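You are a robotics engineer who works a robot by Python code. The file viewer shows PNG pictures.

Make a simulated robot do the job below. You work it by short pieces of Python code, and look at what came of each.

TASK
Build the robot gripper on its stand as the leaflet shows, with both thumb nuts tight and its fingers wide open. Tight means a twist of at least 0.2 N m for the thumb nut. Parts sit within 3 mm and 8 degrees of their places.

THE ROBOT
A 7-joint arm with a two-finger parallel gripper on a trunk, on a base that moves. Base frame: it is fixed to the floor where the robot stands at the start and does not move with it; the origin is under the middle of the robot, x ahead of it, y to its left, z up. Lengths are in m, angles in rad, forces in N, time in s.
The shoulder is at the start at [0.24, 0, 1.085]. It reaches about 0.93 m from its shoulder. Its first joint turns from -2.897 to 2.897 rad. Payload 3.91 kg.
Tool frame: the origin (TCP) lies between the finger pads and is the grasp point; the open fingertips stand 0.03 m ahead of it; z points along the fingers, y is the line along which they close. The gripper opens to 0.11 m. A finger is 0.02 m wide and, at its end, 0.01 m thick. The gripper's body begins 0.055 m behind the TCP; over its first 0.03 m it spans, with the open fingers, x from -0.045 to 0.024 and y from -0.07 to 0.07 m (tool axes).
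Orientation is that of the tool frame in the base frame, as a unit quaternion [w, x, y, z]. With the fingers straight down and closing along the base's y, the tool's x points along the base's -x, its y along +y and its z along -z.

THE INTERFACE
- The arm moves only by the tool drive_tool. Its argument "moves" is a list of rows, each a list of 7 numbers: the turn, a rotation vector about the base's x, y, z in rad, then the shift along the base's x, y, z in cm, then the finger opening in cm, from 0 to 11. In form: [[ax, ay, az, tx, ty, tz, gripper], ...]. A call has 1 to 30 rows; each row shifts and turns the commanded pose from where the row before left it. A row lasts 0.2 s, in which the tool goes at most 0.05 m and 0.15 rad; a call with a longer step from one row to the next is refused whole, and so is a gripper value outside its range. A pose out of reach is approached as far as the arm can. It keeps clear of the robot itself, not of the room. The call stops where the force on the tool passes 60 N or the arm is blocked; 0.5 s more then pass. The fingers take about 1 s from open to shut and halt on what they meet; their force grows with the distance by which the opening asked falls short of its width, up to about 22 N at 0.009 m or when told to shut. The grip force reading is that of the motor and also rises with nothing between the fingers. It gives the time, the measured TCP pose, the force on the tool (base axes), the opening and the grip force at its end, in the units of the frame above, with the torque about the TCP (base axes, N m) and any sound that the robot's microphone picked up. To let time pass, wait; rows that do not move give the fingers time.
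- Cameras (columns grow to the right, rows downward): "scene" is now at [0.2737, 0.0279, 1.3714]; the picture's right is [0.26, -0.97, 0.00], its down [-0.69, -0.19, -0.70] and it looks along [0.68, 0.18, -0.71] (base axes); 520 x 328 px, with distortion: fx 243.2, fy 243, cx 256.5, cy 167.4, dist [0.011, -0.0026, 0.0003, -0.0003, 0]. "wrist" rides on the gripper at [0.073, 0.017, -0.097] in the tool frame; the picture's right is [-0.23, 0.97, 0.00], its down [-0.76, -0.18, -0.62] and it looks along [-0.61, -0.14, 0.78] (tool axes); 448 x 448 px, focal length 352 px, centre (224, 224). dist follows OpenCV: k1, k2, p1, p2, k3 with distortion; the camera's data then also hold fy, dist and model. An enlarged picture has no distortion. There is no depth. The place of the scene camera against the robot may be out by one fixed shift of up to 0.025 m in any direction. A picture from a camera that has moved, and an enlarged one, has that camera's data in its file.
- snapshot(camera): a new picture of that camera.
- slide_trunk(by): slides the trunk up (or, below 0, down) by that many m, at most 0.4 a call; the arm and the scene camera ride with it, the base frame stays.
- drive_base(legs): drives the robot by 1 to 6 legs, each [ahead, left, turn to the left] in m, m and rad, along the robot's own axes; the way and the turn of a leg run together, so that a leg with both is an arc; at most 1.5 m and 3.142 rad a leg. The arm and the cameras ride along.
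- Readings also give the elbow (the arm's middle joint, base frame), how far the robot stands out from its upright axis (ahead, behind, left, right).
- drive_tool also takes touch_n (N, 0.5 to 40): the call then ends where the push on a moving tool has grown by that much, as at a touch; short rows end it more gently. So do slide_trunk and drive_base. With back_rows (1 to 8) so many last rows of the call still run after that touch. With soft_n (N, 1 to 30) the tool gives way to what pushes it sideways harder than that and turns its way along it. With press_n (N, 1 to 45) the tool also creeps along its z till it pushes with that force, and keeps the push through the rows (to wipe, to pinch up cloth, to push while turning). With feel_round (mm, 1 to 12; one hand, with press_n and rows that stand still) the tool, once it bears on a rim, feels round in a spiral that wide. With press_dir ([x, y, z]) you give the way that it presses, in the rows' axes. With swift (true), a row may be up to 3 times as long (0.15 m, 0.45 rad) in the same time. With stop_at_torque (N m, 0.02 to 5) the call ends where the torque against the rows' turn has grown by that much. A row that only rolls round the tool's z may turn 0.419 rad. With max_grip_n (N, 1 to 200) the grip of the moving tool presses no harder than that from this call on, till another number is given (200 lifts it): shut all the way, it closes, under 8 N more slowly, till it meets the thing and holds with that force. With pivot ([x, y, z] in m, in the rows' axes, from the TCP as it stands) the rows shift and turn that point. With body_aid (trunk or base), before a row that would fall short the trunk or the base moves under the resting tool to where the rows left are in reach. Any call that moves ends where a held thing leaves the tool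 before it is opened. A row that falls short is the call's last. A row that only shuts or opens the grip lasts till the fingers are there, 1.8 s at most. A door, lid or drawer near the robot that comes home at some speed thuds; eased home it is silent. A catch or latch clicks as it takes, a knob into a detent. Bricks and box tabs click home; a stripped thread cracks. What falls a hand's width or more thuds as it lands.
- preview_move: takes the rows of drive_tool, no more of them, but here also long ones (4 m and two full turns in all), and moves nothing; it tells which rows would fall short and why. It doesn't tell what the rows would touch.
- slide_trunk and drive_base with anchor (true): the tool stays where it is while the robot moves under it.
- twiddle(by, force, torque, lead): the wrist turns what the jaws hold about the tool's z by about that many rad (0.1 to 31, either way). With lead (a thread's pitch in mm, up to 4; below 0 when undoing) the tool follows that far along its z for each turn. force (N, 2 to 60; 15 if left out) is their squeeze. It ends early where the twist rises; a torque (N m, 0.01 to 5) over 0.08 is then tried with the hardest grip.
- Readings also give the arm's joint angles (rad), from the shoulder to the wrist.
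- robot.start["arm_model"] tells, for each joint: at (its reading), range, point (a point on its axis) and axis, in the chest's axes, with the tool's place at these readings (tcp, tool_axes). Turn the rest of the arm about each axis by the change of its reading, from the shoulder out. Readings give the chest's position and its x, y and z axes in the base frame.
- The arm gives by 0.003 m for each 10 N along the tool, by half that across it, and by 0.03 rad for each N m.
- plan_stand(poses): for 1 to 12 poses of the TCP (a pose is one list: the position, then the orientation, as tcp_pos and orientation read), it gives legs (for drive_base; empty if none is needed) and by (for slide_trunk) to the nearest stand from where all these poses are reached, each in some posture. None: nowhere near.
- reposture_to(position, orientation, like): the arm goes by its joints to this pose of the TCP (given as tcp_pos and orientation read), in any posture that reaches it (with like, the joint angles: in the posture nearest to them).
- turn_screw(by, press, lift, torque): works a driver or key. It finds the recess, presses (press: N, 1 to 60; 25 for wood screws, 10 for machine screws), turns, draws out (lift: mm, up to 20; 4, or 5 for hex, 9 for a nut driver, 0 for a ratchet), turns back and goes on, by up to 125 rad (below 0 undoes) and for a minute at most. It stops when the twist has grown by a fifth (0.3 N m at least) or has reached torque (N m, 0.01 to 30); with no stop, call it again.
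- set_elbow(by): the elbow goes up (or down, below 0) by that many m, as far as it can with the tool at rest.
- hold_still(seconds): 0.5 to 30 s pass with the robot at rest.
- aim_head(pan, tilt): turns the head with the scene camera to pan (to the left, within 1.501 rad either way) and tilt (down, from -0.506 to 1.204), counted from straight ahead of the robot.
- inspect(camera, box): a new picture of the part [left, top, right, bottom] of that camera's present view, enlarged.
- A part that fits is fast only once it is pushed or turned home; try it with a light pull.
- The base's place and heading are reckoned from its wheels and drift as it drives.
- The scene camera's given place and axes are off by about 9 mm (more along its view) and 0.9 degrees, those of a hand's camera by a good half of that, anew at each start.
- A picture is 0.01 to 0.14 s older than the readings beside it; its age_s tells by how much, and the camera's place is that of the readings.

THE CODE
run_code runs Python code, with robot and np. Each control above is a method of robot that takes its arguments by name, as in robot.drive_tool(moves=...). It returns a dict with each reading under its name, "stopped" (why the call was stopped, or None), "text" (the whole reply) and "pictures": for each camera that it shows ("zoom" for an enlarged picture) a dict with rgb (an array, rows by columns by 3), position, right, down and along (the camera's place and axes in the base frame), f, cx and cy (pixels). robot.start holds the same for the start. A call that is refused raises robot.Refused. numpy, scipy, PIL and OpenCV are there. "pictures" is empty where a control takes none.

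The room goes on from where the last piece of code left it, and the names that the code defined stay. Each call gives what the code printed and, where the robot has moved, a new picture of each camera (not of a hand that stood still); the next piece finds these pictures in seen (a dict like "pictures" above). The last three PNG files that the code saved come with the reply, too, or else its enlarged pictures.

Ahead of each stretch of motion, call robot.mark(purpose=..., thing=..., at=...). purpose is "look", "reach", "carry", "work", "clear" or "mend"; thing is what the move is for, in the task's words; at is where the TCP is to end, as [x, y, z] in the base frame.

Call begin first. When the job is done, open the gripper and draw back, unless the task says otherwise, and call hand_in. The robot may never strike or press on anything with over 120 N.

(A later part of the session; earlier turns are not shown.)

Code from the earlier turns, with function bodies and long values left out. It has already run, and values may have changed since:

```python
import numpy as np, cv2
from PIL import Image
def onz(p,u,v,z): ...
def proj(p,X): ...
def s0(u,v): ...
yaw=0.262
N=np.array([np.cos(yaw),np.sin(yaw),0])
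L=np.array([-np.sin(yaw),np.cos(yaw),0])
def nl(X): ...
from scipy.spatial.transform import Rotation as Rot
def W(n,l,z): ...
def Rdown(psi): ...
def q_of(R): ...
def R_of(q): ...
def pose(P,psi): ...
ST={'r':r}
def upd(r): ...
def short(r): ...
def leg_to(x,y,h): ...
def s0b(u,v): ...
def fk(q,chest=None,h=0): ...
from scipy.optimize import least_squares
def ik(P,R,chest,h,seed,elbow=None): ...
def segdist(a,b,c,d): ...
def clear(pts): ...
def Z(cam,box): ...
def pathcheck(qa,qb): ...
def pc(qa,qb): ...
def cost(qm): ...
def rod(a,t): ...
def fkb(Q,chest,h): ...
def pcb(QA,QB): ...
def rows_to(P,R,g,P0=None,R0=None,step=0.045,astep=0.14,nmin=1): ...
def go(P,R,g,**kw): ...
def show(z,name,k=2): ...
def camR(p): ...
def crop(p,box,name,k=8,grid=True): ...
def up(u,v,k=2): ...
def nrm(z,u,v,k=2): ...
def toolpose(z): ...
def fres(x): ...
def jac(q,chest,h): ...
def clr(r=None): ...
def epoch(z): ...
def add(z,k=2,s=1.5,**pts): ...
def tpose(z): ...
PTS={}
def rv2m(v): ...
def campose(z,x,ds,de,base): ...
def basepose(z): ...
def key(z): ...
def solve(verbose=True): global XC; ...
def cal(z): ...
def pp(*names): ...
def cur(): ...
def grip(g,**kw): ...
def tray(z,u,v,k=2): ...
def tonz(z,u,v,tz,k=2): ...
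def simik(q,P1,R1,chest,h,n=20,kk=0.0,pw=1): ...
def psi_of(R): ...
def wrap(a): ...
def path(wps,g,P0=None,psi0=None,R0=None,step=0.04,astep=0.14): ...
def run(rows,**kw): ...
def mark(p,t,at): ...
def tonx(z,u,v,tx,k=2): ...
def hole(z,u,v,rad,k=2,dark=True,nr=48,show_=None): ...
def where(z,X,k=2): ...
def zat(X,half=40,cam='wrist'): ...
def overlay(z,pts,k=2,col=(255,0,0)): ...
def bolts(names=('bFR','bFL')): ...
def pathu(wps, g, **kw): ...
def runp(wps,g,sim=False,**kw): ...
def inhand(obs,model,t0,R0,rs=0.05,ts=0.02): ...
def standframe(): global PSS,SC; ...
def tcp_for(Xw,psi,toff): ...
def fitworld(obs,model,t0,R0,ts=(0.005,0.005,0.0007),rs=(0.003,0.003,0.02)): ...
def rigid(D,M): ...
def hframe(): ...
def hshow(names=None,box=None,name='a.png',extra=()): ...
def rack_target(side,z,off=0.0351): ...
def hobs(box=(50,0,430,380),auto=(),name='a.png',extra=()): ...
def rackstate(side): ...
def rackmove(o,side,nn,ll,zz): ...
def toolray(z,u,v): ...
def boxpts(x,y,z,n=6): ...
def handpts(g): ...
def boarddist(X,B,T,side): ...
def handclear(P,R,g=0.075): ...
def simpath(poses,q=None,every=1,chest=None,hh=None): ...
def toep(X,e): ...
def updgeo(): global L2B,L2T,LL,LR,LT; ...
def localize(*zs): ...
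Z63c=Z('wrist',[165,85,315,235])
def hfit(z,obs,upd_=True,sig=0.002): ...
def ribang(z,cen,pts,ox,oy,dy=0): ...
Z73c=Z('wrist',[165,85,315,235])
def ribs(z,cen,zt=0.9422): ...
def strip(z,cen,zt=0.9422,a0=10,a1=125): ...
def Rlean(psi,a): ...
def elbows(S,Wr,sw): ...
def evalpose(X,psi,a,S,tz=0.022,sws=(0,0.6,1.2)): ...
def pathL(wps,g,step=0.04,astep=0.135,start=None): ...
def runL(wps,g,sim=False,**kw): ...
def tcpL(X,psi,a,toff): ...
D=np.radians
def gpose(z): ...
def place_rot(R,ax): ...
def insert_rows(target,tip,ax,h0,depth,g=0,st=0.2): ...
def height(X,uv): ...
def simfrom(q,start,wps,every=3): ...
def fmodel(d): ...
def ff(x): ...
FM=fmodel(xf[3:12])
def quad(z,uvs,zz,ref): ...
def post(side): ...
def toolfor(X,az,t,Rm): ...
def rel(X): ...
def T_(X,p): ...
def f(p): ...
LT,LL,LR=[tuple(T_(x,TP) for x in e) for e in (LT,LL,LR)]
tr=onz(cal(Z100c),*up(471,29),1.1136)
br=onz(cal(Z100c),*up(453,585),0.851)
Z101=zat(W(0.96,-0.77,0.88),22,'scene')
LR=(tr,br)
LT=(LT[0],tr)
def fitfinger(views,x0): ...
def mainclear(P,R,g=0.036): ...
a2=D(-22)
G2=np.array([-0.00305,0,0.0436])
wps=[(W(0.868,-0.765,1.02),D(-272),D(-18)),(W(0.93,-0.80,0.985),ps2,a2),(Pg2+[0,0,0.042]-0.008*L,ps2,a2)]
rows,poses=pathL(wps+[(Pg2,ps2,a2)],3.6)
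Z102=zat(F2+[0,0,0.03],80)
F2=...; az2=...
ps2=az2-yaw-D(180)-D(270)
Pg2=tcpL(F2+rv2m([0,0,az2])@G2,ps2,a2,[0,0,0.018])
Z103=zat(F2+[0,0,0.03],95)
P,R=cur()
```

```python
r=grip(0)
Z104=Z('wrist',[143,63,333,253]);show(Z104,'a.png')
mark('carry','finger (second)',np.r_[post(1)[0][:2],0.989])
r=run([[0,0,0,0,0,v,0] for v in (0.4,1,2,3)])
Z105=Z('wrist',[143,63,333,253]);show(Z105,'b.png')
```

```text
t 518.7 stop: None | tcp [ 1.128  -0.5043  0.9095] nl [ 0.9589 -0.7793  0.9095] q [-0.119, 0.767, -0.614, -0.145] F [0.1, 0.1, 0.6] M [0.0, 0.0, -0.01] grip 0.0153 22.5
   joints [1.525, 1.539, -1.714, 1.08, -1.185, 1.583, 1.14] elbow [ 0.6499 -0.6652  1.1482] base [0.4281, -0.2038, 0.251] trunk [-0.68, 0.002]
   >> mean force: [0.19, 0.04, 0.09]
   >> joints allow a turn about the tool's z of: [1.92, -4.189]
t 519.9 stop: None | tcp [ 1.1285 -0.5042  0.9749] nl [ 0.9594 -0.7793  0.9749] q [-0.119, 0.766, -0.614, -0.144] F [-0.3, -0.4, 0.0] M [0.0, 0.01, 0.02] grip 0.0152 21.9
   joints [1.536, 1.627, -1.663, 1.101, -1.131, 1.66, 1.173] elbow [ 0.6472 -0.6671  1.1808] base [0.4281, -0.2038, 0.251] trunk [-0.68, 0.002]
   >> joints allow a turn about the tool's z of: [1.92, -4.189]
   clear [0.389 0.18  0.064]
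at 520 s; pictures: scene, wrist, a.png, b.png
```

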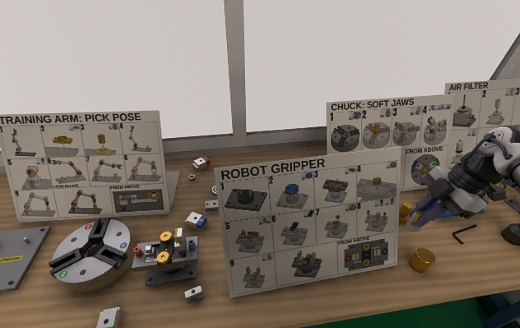

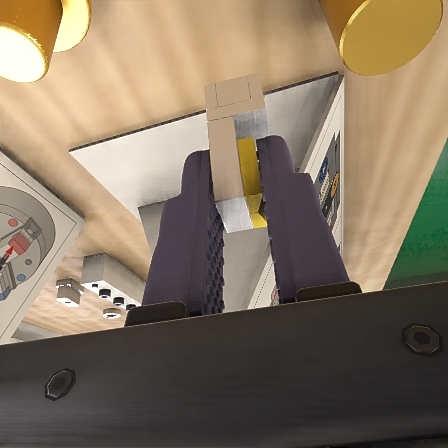

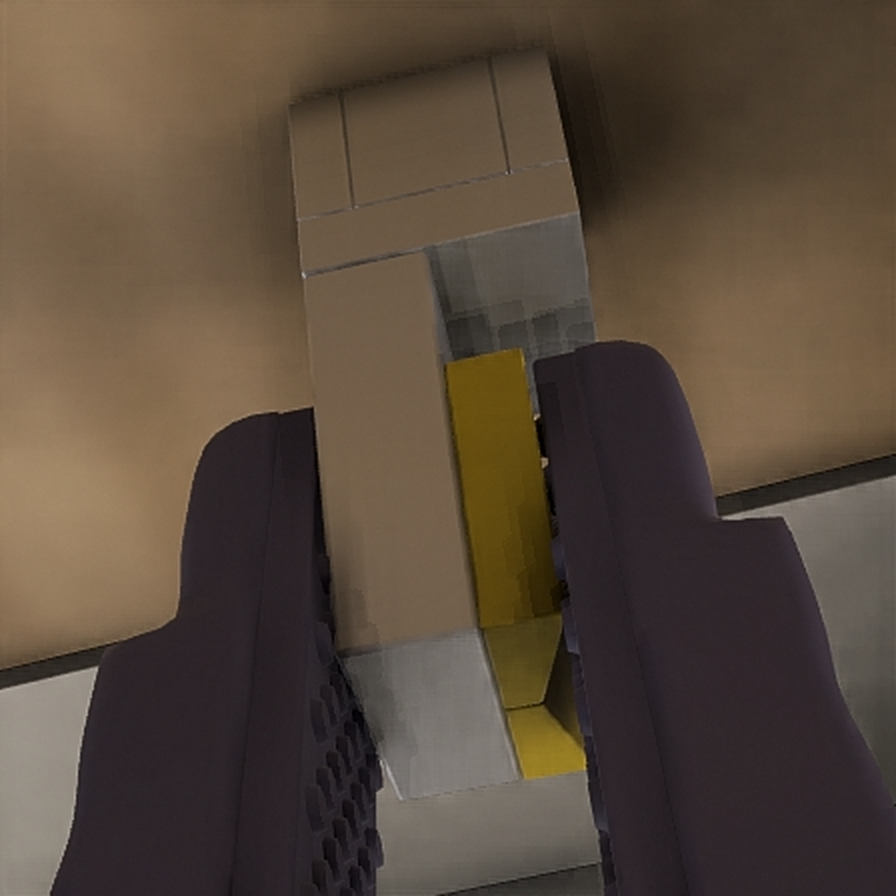

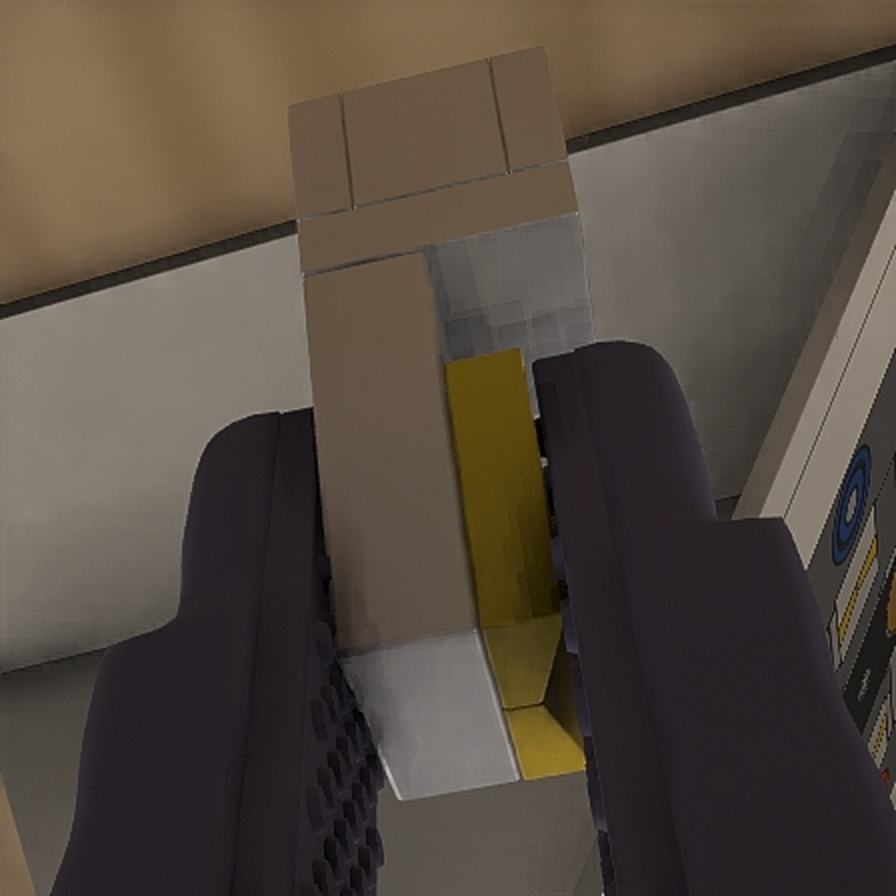

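```python
Pg,Rg=gpose(Z104);R0=Rg.as_matrix().T@rv2m([0,0,az2])
ob=[(Z105,k,v) for k,v in dict(tbp=(339,656),tfp=(479,628),tbm=(399,801),tfm=(521,780),b0p=(288,105),f0p=(542,46),f2p=(578,212),b2p=(302,275),b1p=(297,220),f1p=(568,160),sbp=(354,208),sfp=(509,173)).items()]
t0=Rg.inv().apply(F2-Pg)
tF2,RF2=inhand(ob,FM,t0,R0,rs=0.05,ts=0.003)
tF,RF=inhand(ob,FM,t0,R0,rs=0.005,ts=0.002)
Xp,az=post(1);Ph,Rh=toolfor(Xp+[0,0,0.006],az,tF,RF)
y=Rh.apply([0,1,0]);psh=D(-180)+wrap(np.arctan2(y[1],y[0])-np.pi/2-yaw-D(-180));rv=(Rdown(yaw+psh).inv()*Rh).as_rotvec();ah=rv[1];print(nl(Ph),np.degrees(psh),np.degrees(rv))
wps=[(W(0.915,-0.795,1.01),D(-266),D(-20)),(W(0.85,-0.72,1.04),D(-250),D(-12)),(W(0.842,-0.45,1.06),D(-215),D(-7)),(W(0.85,-0.255,1.065),D(-190),D(-9)),(W(0.925,-0.135,1.05),D(-182),D(-18)),(Ph+[0,0,0.022]-0.006*N,psh,ah),(Ph,psh,ah)]
rows,poses=pathL(wps,0);simpath(poses,every=2);print([min(mainclear(*p,0.016).values()) for p in poses]);print(len(rows),robot.preview_move(moves=rows)['text'])
print([np.round(nl(P_+R_.apply(tF)),3).tolist() for P_,R_ in poses[-7:]])
```

```text
inhand t [0.0156 0.0028 0.0577] rot [0.014  0.0058 0.0081] res [-0.5  0.1  0.6  0.9  0.1 -0.2  0.  -0.5 -0.3  1.4  1.2  0.7  0.7  0.5
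  0.6 -1.   0.6 -0.3 -0.3 -0.8 -1.5 -0.4 -1.2 -0.4]
inhand t [0.0156 0.0029 0.0576] rot [0.01   0.0041 0.0035] res [-1.3  0.  -0.3  0.7  0.5 -0.1  0.4 -0.5  0.1  1.8  1.5  0.5  0.7  0.2
  0.7 -0.7  0.8 -0.  -0.2 -1.  -1.3 -0.2 -1.2 -0.5]
[ 0.9884 -0.1277  1.0075] -179.679689856715 [ -0.2666 -21.9024   0.0516]
[ 1.58  1.67 -1.65  1.11 -1.13  1.71  1.09] el [ 0.63 -0.67  1.2 ] tcp [ 0.932 -0.795  0.998] [0.399 0.206 0.087] hand L/main 0.66 0.057
[ 1.78  1.75 -1.61  1.47 -1.15  1.68  1.03] el [ 0.56 -0.66  1.23] tcp [ 0.874 -0.761  1.03 ] [0.399 0.222 0.118] hand L/main 0.647 0.042
[ 1.93  1.8  -1.54  1.83 -1.18  1.63  1.02] el [ 0.5  -0.65  1.25] tcp [ 0.842 -0.691  1.044] [0.399 0.232 0.147] hand L/main 0.597 0.069
[ 1.97  1.82 -1.47  2.08 -1.17  1.61  1.06] el [ 0.49 -0.64  1.26] tcp [ 0.836 -0.613  1.052] [0.399 0.238 0.187] hand L/main 0.536 0.081
[ 1.93  1.83 -1.4   2.28 -1.15  1.58  1.14] el [ 0.51 -0.65  1.26] tcp [ 0.839 -0.535  1.056] [0.399 0.236 0.197] hand L/main 0.477 0.085
[ 1.8   1.84 -1.34  2.41 -1.1   1.56  1.24] el [ 0.55 -0.65  1.27] tcp [ 0.842 -0.456  1.06 ] [0.399 0.232 0.191] hand L/main 0.421 0.089
[ 1.6   1.86 -1.29  2.5  -1.05  1.53  1.35] el [ 0.62 -0.65  1.28] tcp [ 0.841 -0.378  1.063] [0.399 0.229 0.16 ] hand L/main 0.379 0.095
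[ 1.32  1.89 -1.28  2.51 -1.01  1.49  1.45] el [ 0.71 -0.63  1.29] tcp [ 0.842 -0.299  1.065] [0.374 0.223 0.139] hand L/main 0.353 0.088
[ 0.99  1.9  -1.35  2.41 -1.01  1.47  1.53] el [ 0.81 -0.58  1.29] tcp [ 0.861 -0.223  1.064] [0.292 0.212 0.143] hand L/main 0.3 0.072
[ 0.71  1.85 -1.46  2.18 -1.01  1.52  1.51] el [ 0.88 -0.51  1.27] tcp [ 0.902 -0.156  1.056] [0.222 0.176 0.163] hand L/main 0.238 0.09
[ 0.54  1.77 -1.55  1.87 -1.02  1.63  1.32] el [ 0.92 -0.47  1.24] tcp [ 0.969 -0.128  1.038] [0.172 0.126 0.169] hand L/main 0.158 0.096
[ 0.52  1.72 -1.61  1.81 -1.07  1.62  1.26] el [ 0.93 -0.46  1.22] tcp [ 0.988 -0.128  1.007] [0.154 0.099 0.166] hand L/main 0.125 0.097
[np.float64(0.038), np.float64(0.054), np.float64(0.068), np.float64(0.083), np.float64(0.091), np.float64(0.1), np.float64(0.105), np.float64(0.107), np.float64(0.108), np.float64(0.107), np.float64(0.107), np.float64(0.107), np.float64(0.103), np.float64(0.098), np.float64(0.093), np.float64(0.086), np.float64(0.08), np.float64(0.07), np.float64(0.07), np.float64(0.091), np.float64(0.101), np.float64(0.098), np.float64(0.098)]
22 every row is in reach
[[0.855, -0.264, 1.006], [0.866, -0.227, 1.005], [0.882, -0.192, 1.001], [0.901, -0.159, 0.996], [0.928, -0.135, 0.989], [0.962, -0.131, 0.979], [0.981, -0.131, 0.948]]
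at 520 s; pictures: scene, wrist
```

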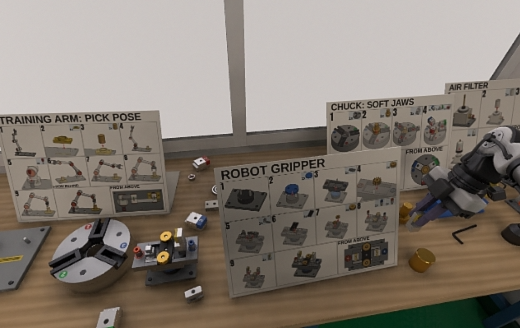

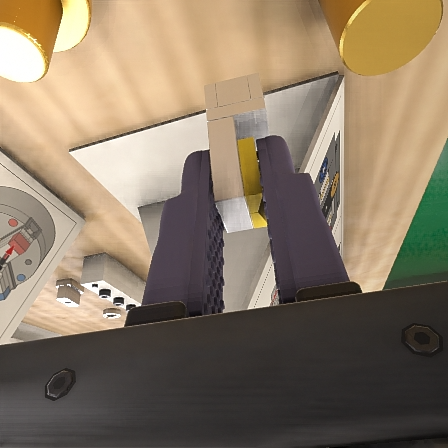

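```python
r=runL(wps,0)
Z106=hobs(box=(60,0,420,360))
P,R=cur();Xp,az=post(1)
Z106s=zat(Xp,22,'scene');Image.fromarray(overlay(Z106s,[Xp+rv2m([0,0,az])@[sx*0.0059,sy*0.0059,0] for sx in(1,-1) for sy in (1,-1)]+[P+R.apply(RF@FM[k]+tF) for k in('b0m','b0p','f0m','f0p')])).save('b.png')
```

```text
t 524.9 stop: None | tcp [0.9866 0.1327 1.0067] nl [ 0.9873 -0.1274  1.0067] q [0.027, 0.973, 0.132, -0.188] F [-0.6, -0.2, 0.5] M [-0.01, -0.01, -0.01] grip 0.0152 21.6
   joints [0.52, 1.758, -1.641, 1.812, -1.042, 1.583, 1.243] elbow [ 0.926  -0.4596  1.2312] base [0.4281, -0.2038, 0.251] trunk [-0.68, 0.002]
   >> joints allow a turn about the tool's z of: [1.92, -4.363]
   clear [0.164 0.103 0.165]
{'HR': (304, 177), 'HB': (970, 16), 'HAx': (628, 123), 'SF': (640, 285), 'SB': (649, 13), 'CFL': (297, 303), 'CBL': (182, 37), 'CFR': (977, 152), 'CBR': (1128, -218), 'PFL': (405, 252), 'PBL': (349, 41), 'PFR': (849, 151), 'PBR': (917, -108)}
at 525 s; pictures: scene, wrist, a.png, b.png
```

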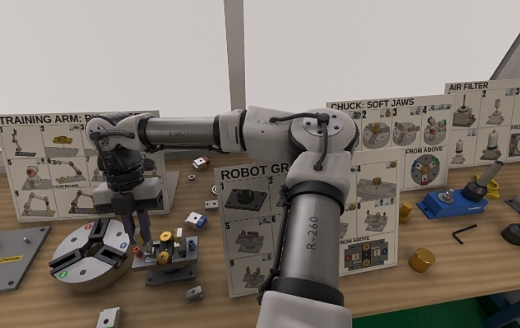

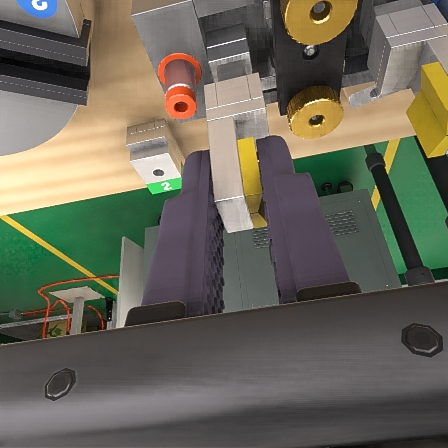

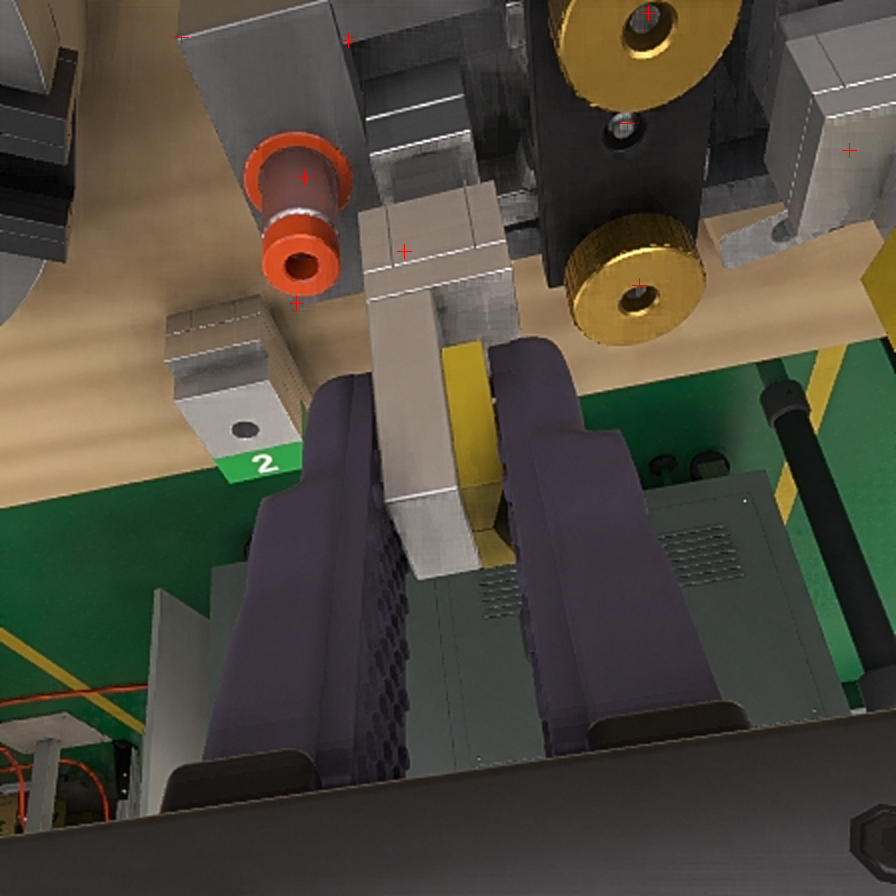

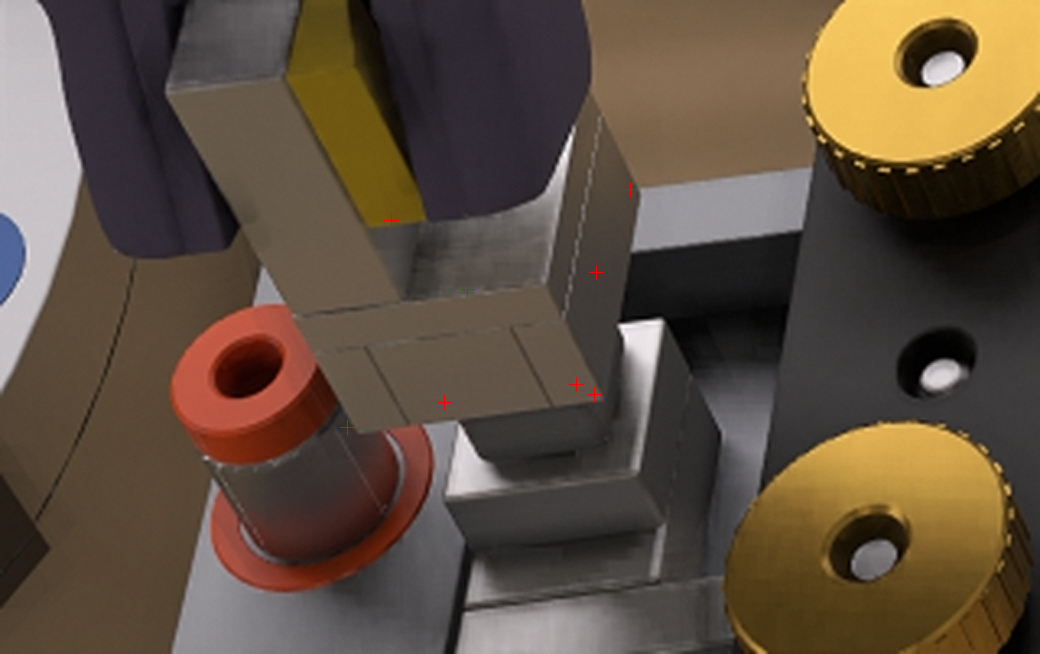

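```python
Z106a=Z('wrist',[120,0,280,160]);Image.fromarray(overlay(Z106a,[PTS[k] for k in('CBL','PBL','HR','CFL')])).save('a.png');print({k:np.round(where(Z106a,PTS[k])) for k in('CBL','PBL','HR','CFL')})
Z106b=Z('wrist',[240,0,380,140]);Image.fromarray(overlay(Z106b,[PTS[k] for k in('SB','SF','HAx')])).save('b.png');print({k:np.round(where(Z106b,PTS[k])) for k in('SB','SF','HAx')})
Z106c=Z('wrist',[190,20,280,110]);show(Z106c,'c.png')
```

```text
{'CBL': array([74., 84.]), 'PBL': array([447.,  92.]), 'HR': array([347., 399.]), 'CFL': array([333., 682.])}
{'SB': array([516.,  33.]), 'SF': array([493., 732.]), 'HAx': array([463., 316.])}
at 525 s; pictures: a.png, b.png, c.png
```

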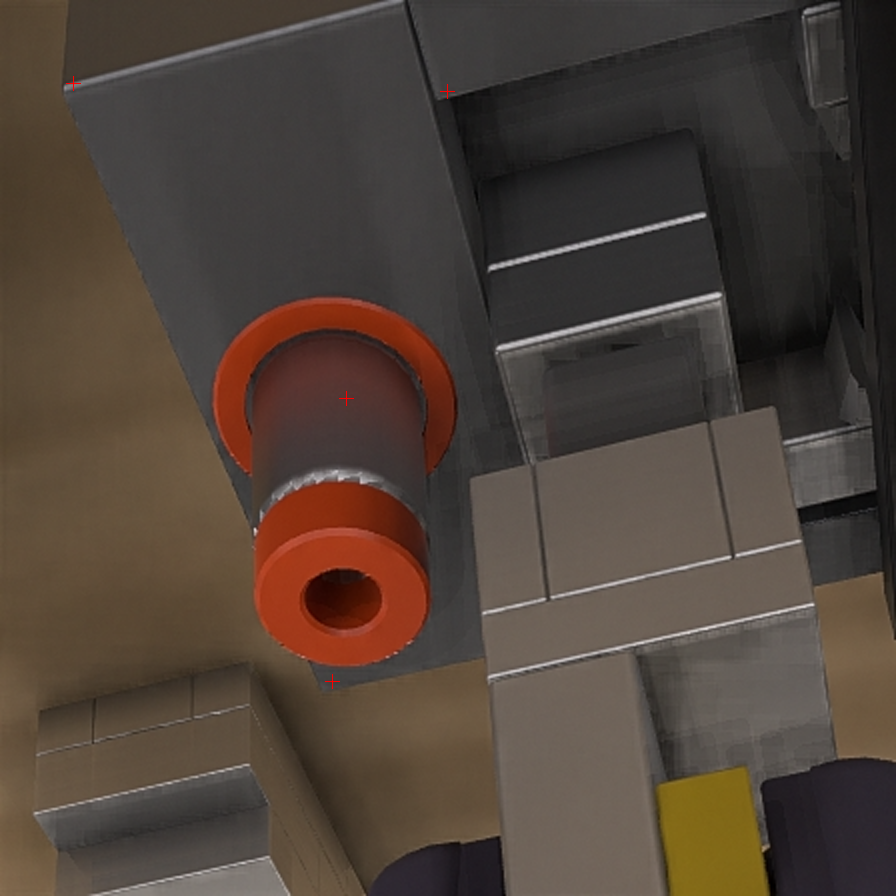

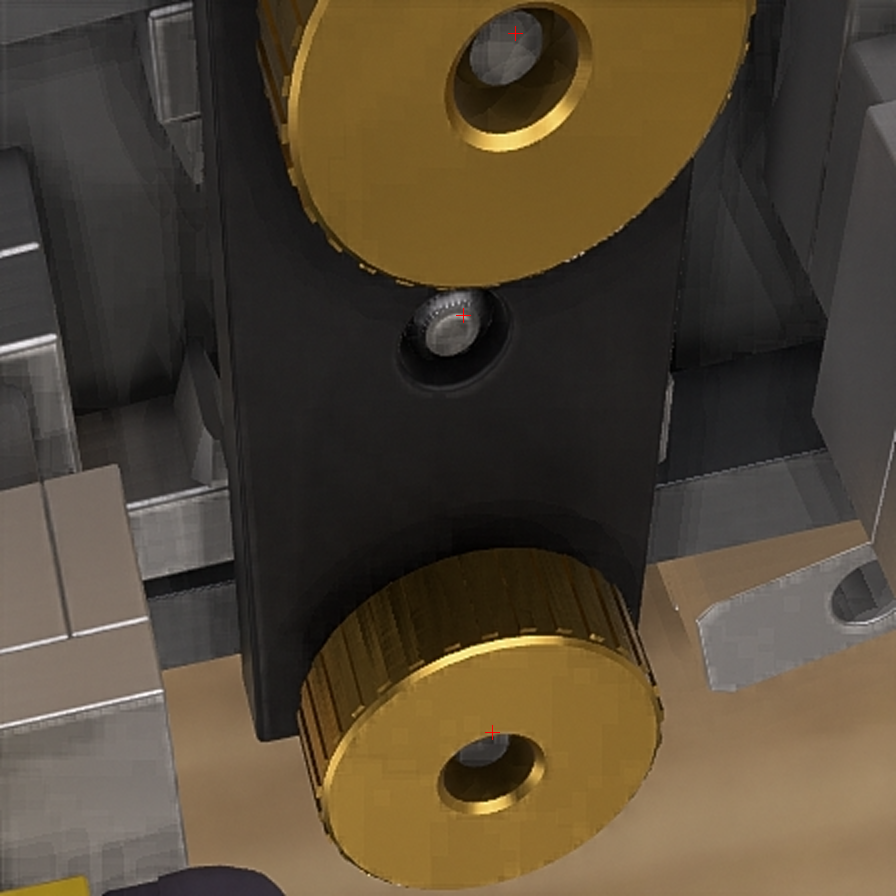

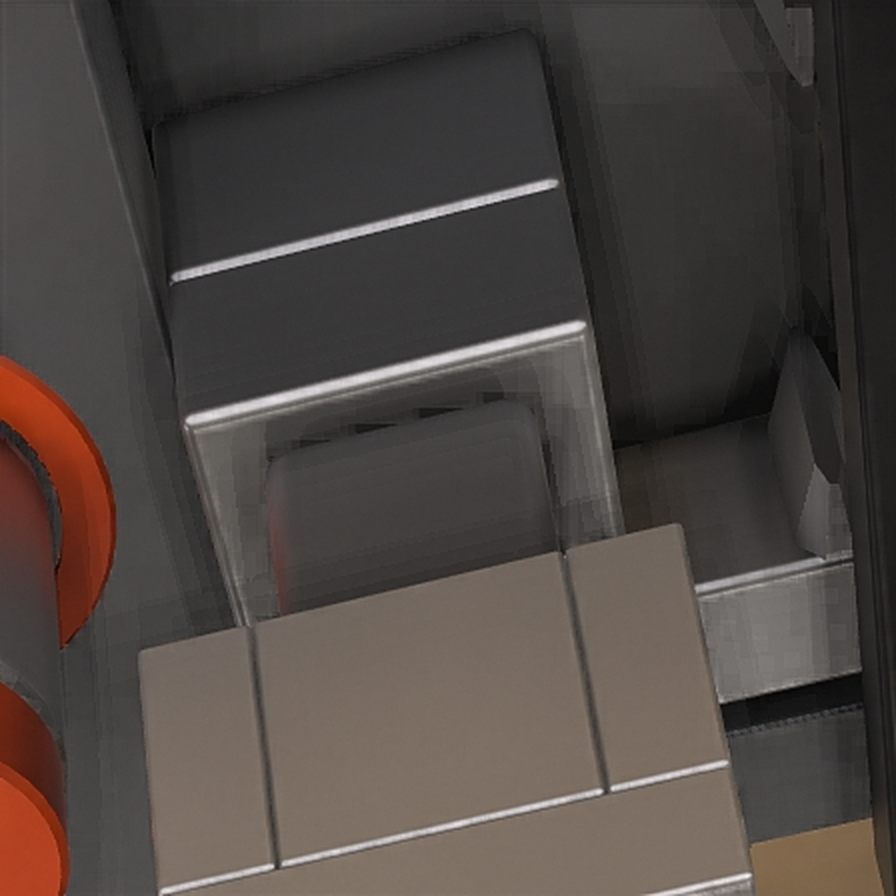

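```python
wo=[(Z106a,'CBL',(62,89)),(Z106a,'PBL',(440,98)),(Z106a,'CFL',(325,690)),(Z106b,'SB',(506,47)),(Z106b,'HAx',(451,332)),(Z106b,'SF',(482,743)),(Z106c,'shBo',(184,420)),(Z106c,'shBi',(586,323))]
so=[('SB',(942,68)),('SF',(873,559)),('HAx',(942,376)),('shFo',(443,499)),('shFi',(638,475)),('shBi',(665,320))]
sf=[('b0m',(356,433)),('f0m',(603,402)),('b2m',(299,315)),('f2m',(546,287)),('tbm',(167,93)),('f0p',(639,190))]
c0,h0=hframe();Rz0=rv2m([0,0,yaw+h0]);P,R=cur()
def f(x):
    # x: housing dx,dy,dz,dyaw ; scene offset 3 ; shoulder centre n,l ; half n, half l, z
    def Hx(k):
        if k.startswith('sh'):
            X=c0+Rz0@[x[7]+(x[9] if k[2]=='B' else -x[9]),x[8]+(x[10] if k[3]=='o' else -x[10]),0];X[2]=x[11]
        else: X=PTS[k]
        return c0+rv2m([0,0,x[3]])@(X-c0)+x[:3]
    e=[(where(z,Hx(k))-uv)/2 for z,k,uv in wo]+[(where(Z106s,Hx(k)+x[4:7])-uv)/2 for k,uv in so]+[(where(Z106s,P+R.apply(RF@FM[k]+tF)+x[4:7])-uv)/2 for k,uv in sf]
    return np.r_[np.concatenate(e),x[:3]/0.002,x[3]/0.02,x[4:7]/0.002,(x[7:]-[0,0.035,0.0084,0.0088,0.930])/[0.001,0.001,0.0004,0.0004,0.0006]]
s=least_squares(f,np.r_[np.zeros(7),0,0.035,0.0084,0.0088,0.930],x_scale=1e-3);x=s.x;print(np.round(x*1000,2),np.round(s.fun,1))
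print('sd',np.round(np.sqrt(np.diag(np.linalg.inv(s.jac.T@s.jac)))*1000,2))
Xq=c0+Rz0@[x[7]+0.00045,x[8],0];Xq[2]=0.9422;Xq=c0+rv2m([0,0,x[3]])@(Xq-c0)+x[:3]
Xo=c0+rv2m([0,0,x[3]])@(post(1)[0]-c0)+x[:3]
bot=P+R.apply(tF);Rm=R.as_matrix()@RF;azq=az+x[3]
print('d (shoulder)',np.round((nl(Xq)-nl(bot))*1000,2),'d (old post)',np.round((nl(Xo)-nl(bot))*1000,2),'rot err',np.degrees(Rot.from_matrix(rv2m([0,0,azq])@Rm.T).as_rotvec()))
```

```text
[ -0.28   0.81   0.97  -4.92   0.51  -0.42  -1.38   0.18  35.17   8.2
   8.78 929.48] [ 0.   0.4 -1.3  0.8 -1.3 -0.6  0.2  0.2  1.3 -1.7  0.2  0.9 -0.2 -0.2
  0.6  0.2  0.5  0.6  0.3  0.6 -0.2 -0.3  0.4  0.4 -0.7 -0.3 -0.6 -0.2
  1.4 -1.   0.9 -2.  -2.5  1.4  0.3 -1.2 -0.6  0.4  0.9  1.5 -0.1  0.4
  0.5 -0.2  0.3 -0.2 -0.7  0.2  0.2 -0.5 -0.  -0.9]
sd [0.08 0.06 0.11 1.41 0.49 0.49 0.9  0.11 0.08 0.11 0.05 0.18]
d (shoulder) [ 0.35 -0.09 -4.82] d (old post) [ 0.23 -0.26 -4.82] rot err [-0.1245 -0.1089 -0.3962]
at 525 s; pictures: none, as the robot has not moved
```

```python
dd=0.0003*N-0.0001*L
rows=[[0,0,-0.004,dd[0]*100,dd[1]*100,-0.2,0]]+[[0,0,0,0,0,-0.2,0]]*9
r=run(rows,touch_n=5)
P,R=cur();print('bottom',nl(P+R.apply(tF)),nl(Xq))
Z107=Z('wrist',[120,0,340,220]);show(Z107,'a.png')
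Z107s=zat(Xp,22,'scene');show(Z107s,'b.png')
```

```text
t 527.7 stop: stopped in row 10: the force on the tool changed by as much as was asked; the commanded pose now lies on the row's line, as far along as the tool got | tcp [0.9874 0.1323 0.989 ] nl [ 0.988 -0.128  0.989] q [0.026, 0.973, 0.131, -0.188] F [0.4, -0.2, -0.2] M [0.0, -0.03, 0.01] grip 0.0152 22.6
   joints [0.518, 1.737, -1.667, 1.815, -1.068, 1.56, 1.239] elbow [ 0.9247 -0.455   1.2213] base [0.4281, -0.2038, 0.251] trunk [-0.681, 0.002]
   >> joints allow a turn about the tool's z of: [1.92, -4.363]
   >> heard: snap
   >> stopped in row 10: the force on the tool changed by as much as was asked; the commanded pose now lies on the row's line, as far along as the tool got
   clear [0.157 0.09  0.164]
bottom [ 0.981  -0.1308  0.93  ] [ 0.9816 -0.1299  0.9432]
at 528 s; pictures: scene, wrist, a.png, b.png
```

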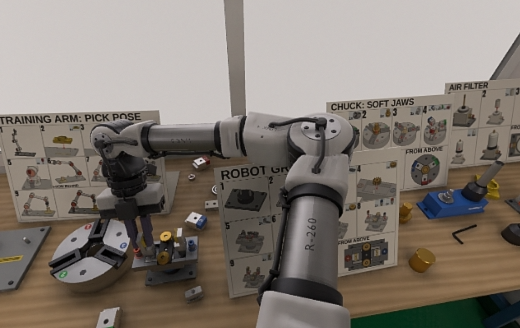

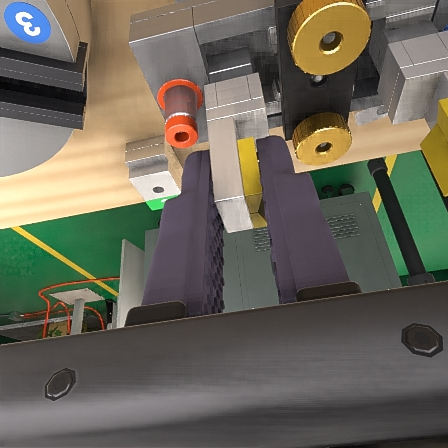

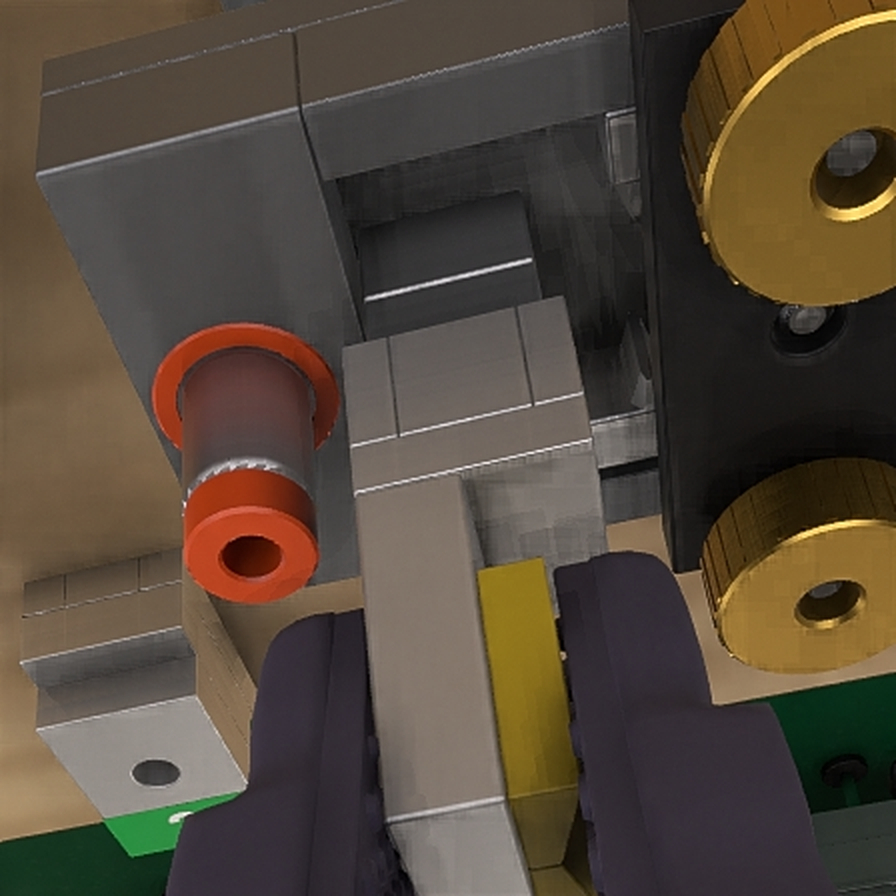

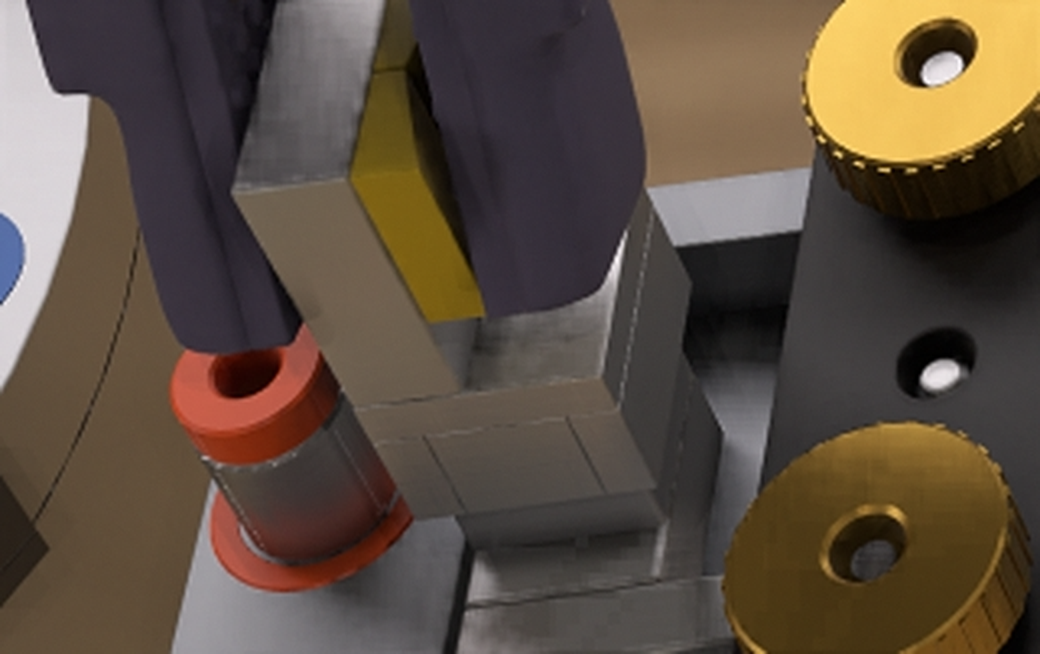

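```python
P,R=cur();mark('work','finger (second)',P)
r=run([[0,0,0,0,0,-0.08,0]]*3+[[0,0,0,0,0,0,0]]*2,touch_n=8)
r=run([[0,0,0,0,0,0.08,0]]*5+[[0,0,0,0,0,0,0]]*3,touch_n=10)
Z108=Z('wrist',[120,0,340,220]);show(Z108,'a.png')
```

```text
t 528.8 stop: None | tcp [0.9874 0.1324 0.9889] nl [ 0.988  -0.1279  0.9889] q [0.026, 0.973, 0.131, -0.188] F [0.5, 0.5, 4.4] M [-0.08, 0.02, -0.01] grip 0.0152 22.1
   joints [0.517, 1.737, -1.667, 1.813, -1.068, 1.562, 1.239] elbow [ 0.9263 -0.454   1.2219] base [0.4281, -0.2038, 0.251] trunk [-0.681, 0.002]
   >> mean force: [-0.55, -0.45, 4.97]
   >> joints allow a turn about the tool's z of: [1.92, -4.363]
   clear [0.156 0.091 0.166]
t 530.6 stop: None | tcp [0.9874 0.1324 0.9895] nl [ 0.988  -0.1279  0.9895] q [0.026, 0.973, 0.131, -0.188] F [0.4, 0.1, -2.1] M [0.02, 0.01, 0.01] grip 0.0152 22.2
   joints [0.518, 1.738, -1.665, 1.815, -1.066, 1.56, 1.239] elbow [ 0.926  -0.4577  1.2231] base [0.4281, -0.2038, 0.251] trunk [-0.681, 0.002]
   >> mean force: [-0.01, -0.04, -2.27]
   >> joints allow a turn about the tool's z of: [1.92, -4.363]
   clear [0.156 0.091 0.166]
at 531 s; pictures: scene, wrist, a.png
```

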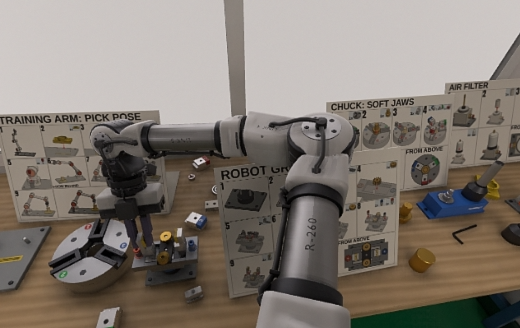

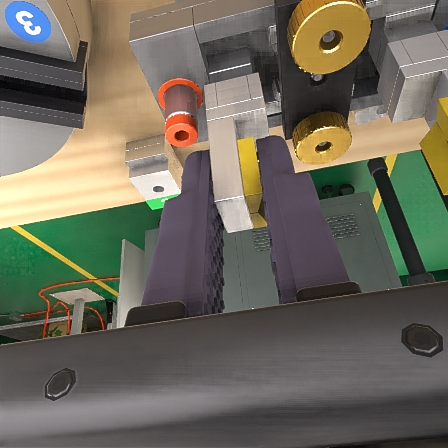

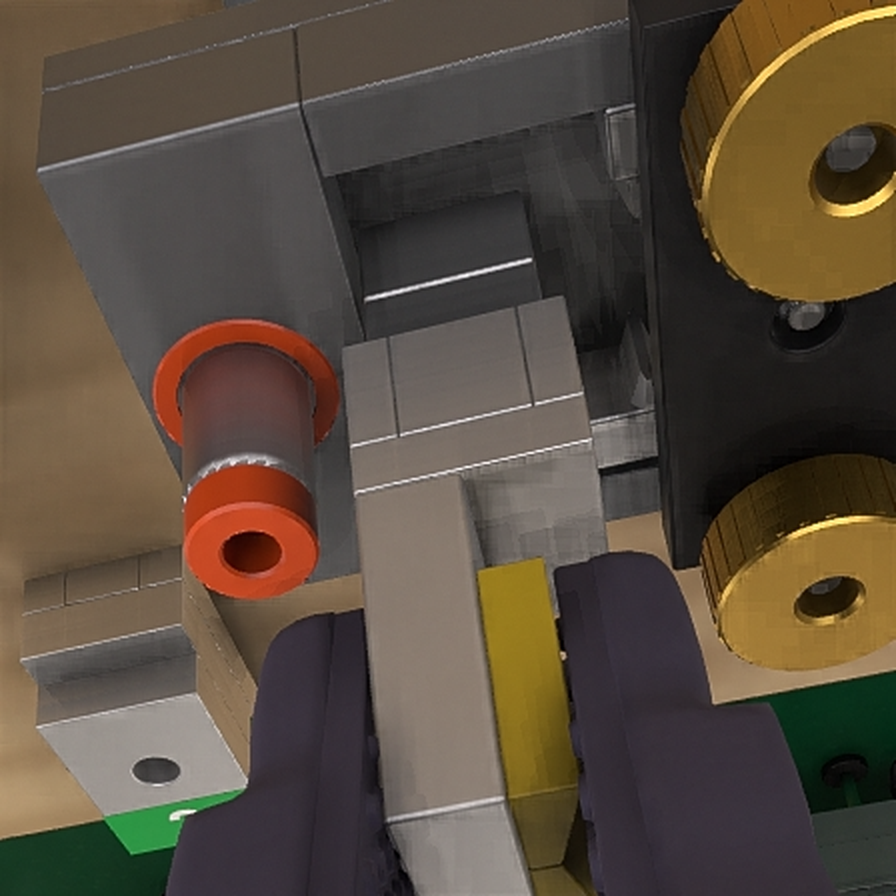

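```python
P,R=cur();Pe=W(0.90,-0.04,1.10)
mark('clear','finger (second)',Pe)
r=run([[0,0,0,0,0,-0.13,0],[0,0,0,0,0,0,3.4]])
P,R=cur();ps=ST['psi']
wps=[(P+[0,0,0.042],ps,ah),(W(0.955,-0.10,1.075),ps,D(-17)),(Pe,ps,D(-10))]
rows,poses=pathL(wps,[3.4]*2+[6]);simpath(poses);print(robot.preview_move(moves=rows)['text'])
r=runL(wps,[3.4]*2+[6])
Z109s=zat(PTS['HAx']+[0,0,0.005],45,'scene');show(Z109s,'a.png')
Z109=Z('wrist',[224,0,448,224]);show(Z109,'b.png')
```

```text
t 531.5 stop: None | tcp [0.9878 0.1325 0.989 ] nl [ 0.9884 -0.1279  0.989 ] q [0.026, 0.973, 0.131, -0.188] F [0.4, 0.4, -0.5] M [-0.03, 0.01, -0.02] grip 0.0339 0.1
   joints [0.518, 1.737, -1.667, 1.813, -1.066, 1.56, 1.237] elbow [ 0.9272 -0.4574  1.2218] base [0.4282, -0.2038, 0.251] trunk [-0.681, 0.002]
   >> joints allow a turn about the tool's z of: [1.92, -4.363]
   clear [0.156 0.09  0.165]
[ 0.52  1.78 -1.61  1.81 -1.01  1.61  1.25] el [ 0.92 -0.46  1.24] tcp [ 0.988 -0.128  1.028] [0.171 0.119 0.167] hand L/main 0.134 0.097
[ 0.52  1.83 -1.54  1.85 -0.98  1.62  1.31] el [ 0.92 -0.46  1.26] tcp [ 0.974 -0.116  1.059] [0.188 0.15  0.182] hand L/main 0.166 0.109
[ 0.49  1.87 -1.49  1.92 -0.98  1.59  1.41] el [ 0.92 -0.44  1.28] tcp [ 0.949 -0.094  1.079] [0.202 0.177 0.209] hand L/main 0.204 0.137
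[ 0.44  1.91 -1.45  1.96 -0.99  1.56  1.51] el [ 0.92 -0.43  1.29] tcp [ 0.925 -0.069  1.093] [0.21  0.199 0.242] hand L/main 0.239 0.172
[ 0.37  1.93 -1.43  1.99 -1.01  1.53  1.62] el [ 0.93 -0.4   1.3 ] tcp [ 0.9  -0.04  1.1 ] [0.215 0.212 0.277] hand L/main 0.27 0.21
every row is in reach
t 533.0 stop: None | tcp [0.8782 0.1932 1.1006] nl [ 0.8983 -0.0409  1.1006] q [0.012, 0.987, 0.133, -0.087] F [1.1, 0.2, -0.1] M [-0.01, 0.0, 0.0] grip 0.0605 0.0
   joints [0.368, 1.925, -1.426, 1.991, -1.014, 1.541, 1.628] elbow [ 0.9264 -0.4006  1.2931] base [0.4281, -0.2038, 0.251] trunk [-0.681, 0.002]
   >> joints allow a turn about the tool's z of: [1.396, -4.712]
   clear [0.213 0.21  0.278]
at 533 s; pictures: scene, wrist, a.png, b.png
```

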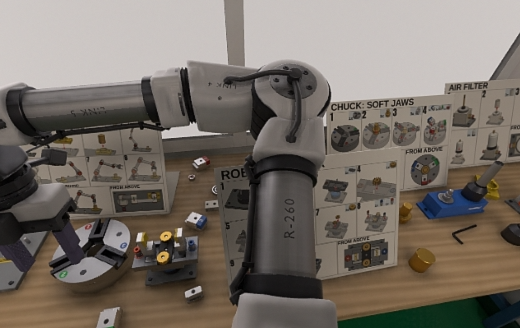

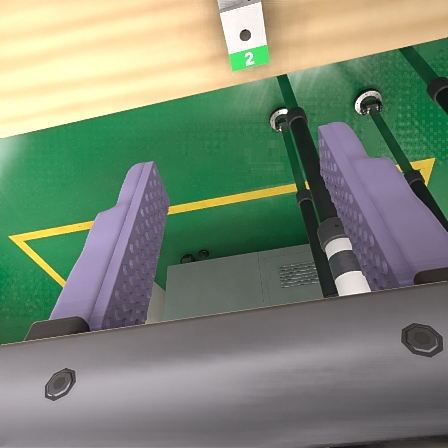

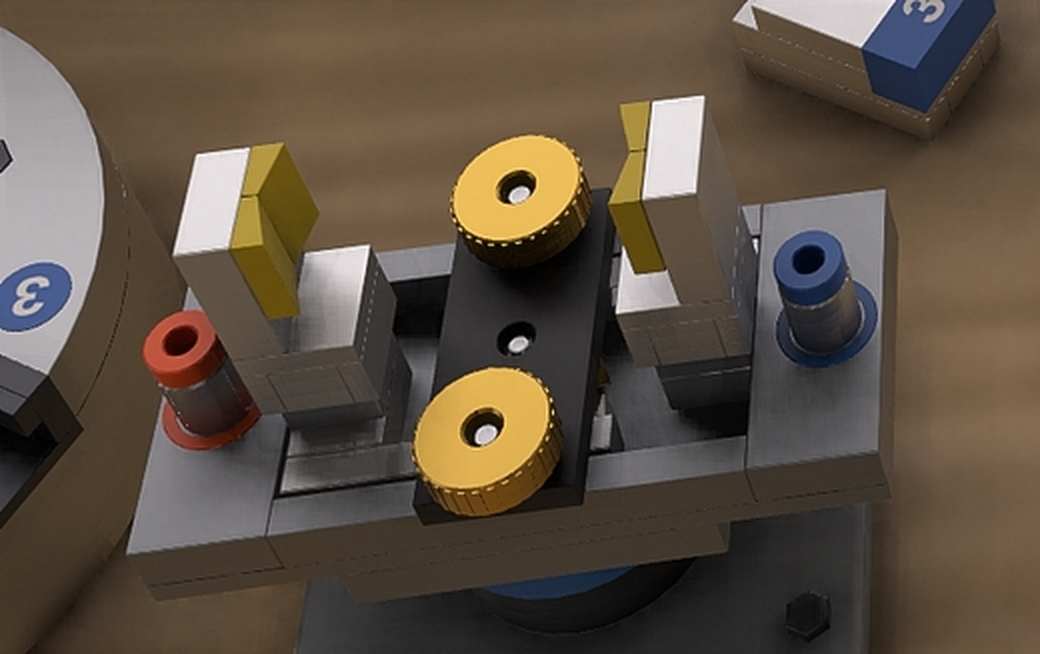

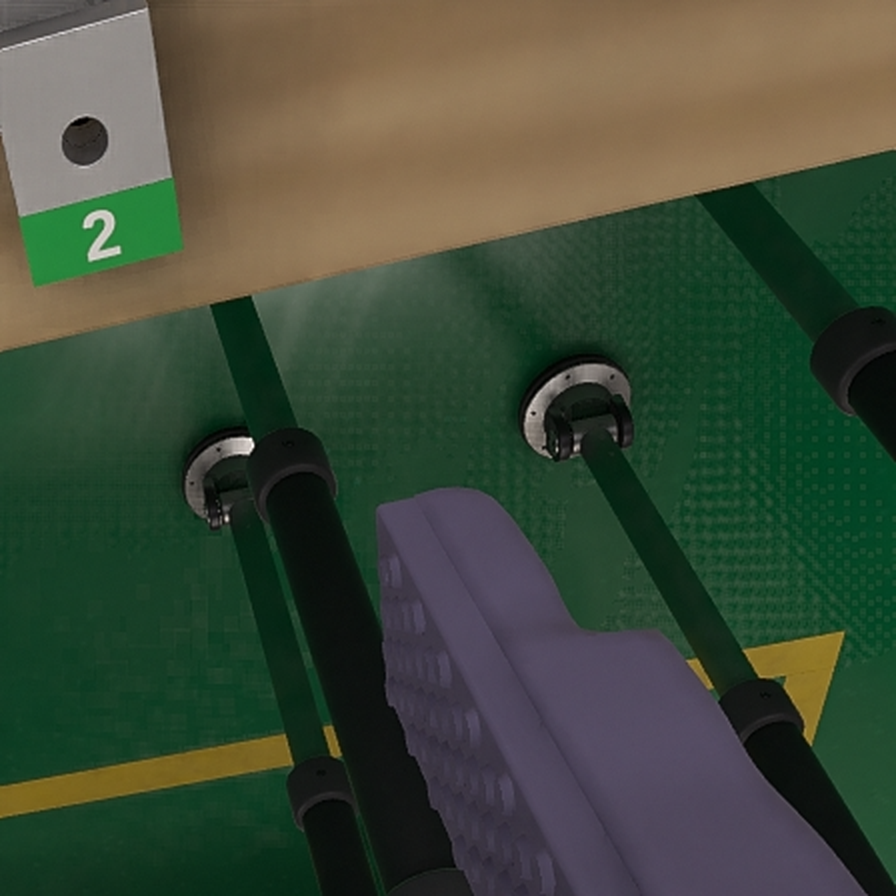

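```python
c=cal(Z109s);zt=0.9295+0.0554
cen=onz(c,*up(517,344),0.9267)
Lb=[onz(c,*up(*uv),zt) for uv in [(173,256),(195,154)]];Rb=[onz(c,*up(*uv),zt) for uv in [(704,96),(698,194)]]
print('backs rel centre mm',[np.round((nl(X)-nl(cen))[:2]*1000,1) for X in Lb+Rb],'(wide open: +-46.1)')
print('fitting tops',[np.round((nl(onz(c,*up(*uv),0.9428))-nl(cen))[:2]*1000,1) for uv in [(180,339),(809,258)]])
def strip2(z,cen,hy,a0,a1):
    cc=onz(cal(z),*up(*cen),0.9422);an=np.radians(np.arange(a0,a1,0.125))+hy;out=[]
    for dz in np.linspace(0.001,-0.0105,100):
        X=cc+np.stack([0.0124*np.cos(an),0.0124*np.sin(an),np.full_like(an,dz)],1);uv=proj(cal(z),X).astype(np.float32)-0.5
        out.append(cv2.remap(z['rgb'],uv[None,:,0],uv[None,:,1],cv2.INTER_CUBIC)[0])
    return (255*(np.array(out)/255)**0.55).astype(np.uint8)
im=np.vstack([strip2(Z63c,(446,586),D(-0.5),-12,108),strip2(Z108,(851,178),D(0),-12,108),strip2(Z73c,(442,567),D(0),-12,108),strip2(Z108,(829,598),D(0),-12,108)])
for a in range(0,120,12): cv2.line(im,(a*8,0),(a*8,im.shape[0]),(255,0,0),1)
Image.fromarray(im).save('a.png')
Z110=Z('scene',[315,222,405,279]);show(Z110,'b.png')
Z111=Z('scene',[385,170,520,290]);show(Z111,'c.png')
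```

```text
backs rel centre mm [array([-9.6, 45.6]), array([12. , 46.1]), array([ 11.1, -46.3]), array([-10.5, -46.8])] (wide open: +-46.1)
fitting tops [array([ 0.5, 59.1]), array([  0.5, -59.4])]
at 533 s; pictures: a.png, b.png, c.png
```

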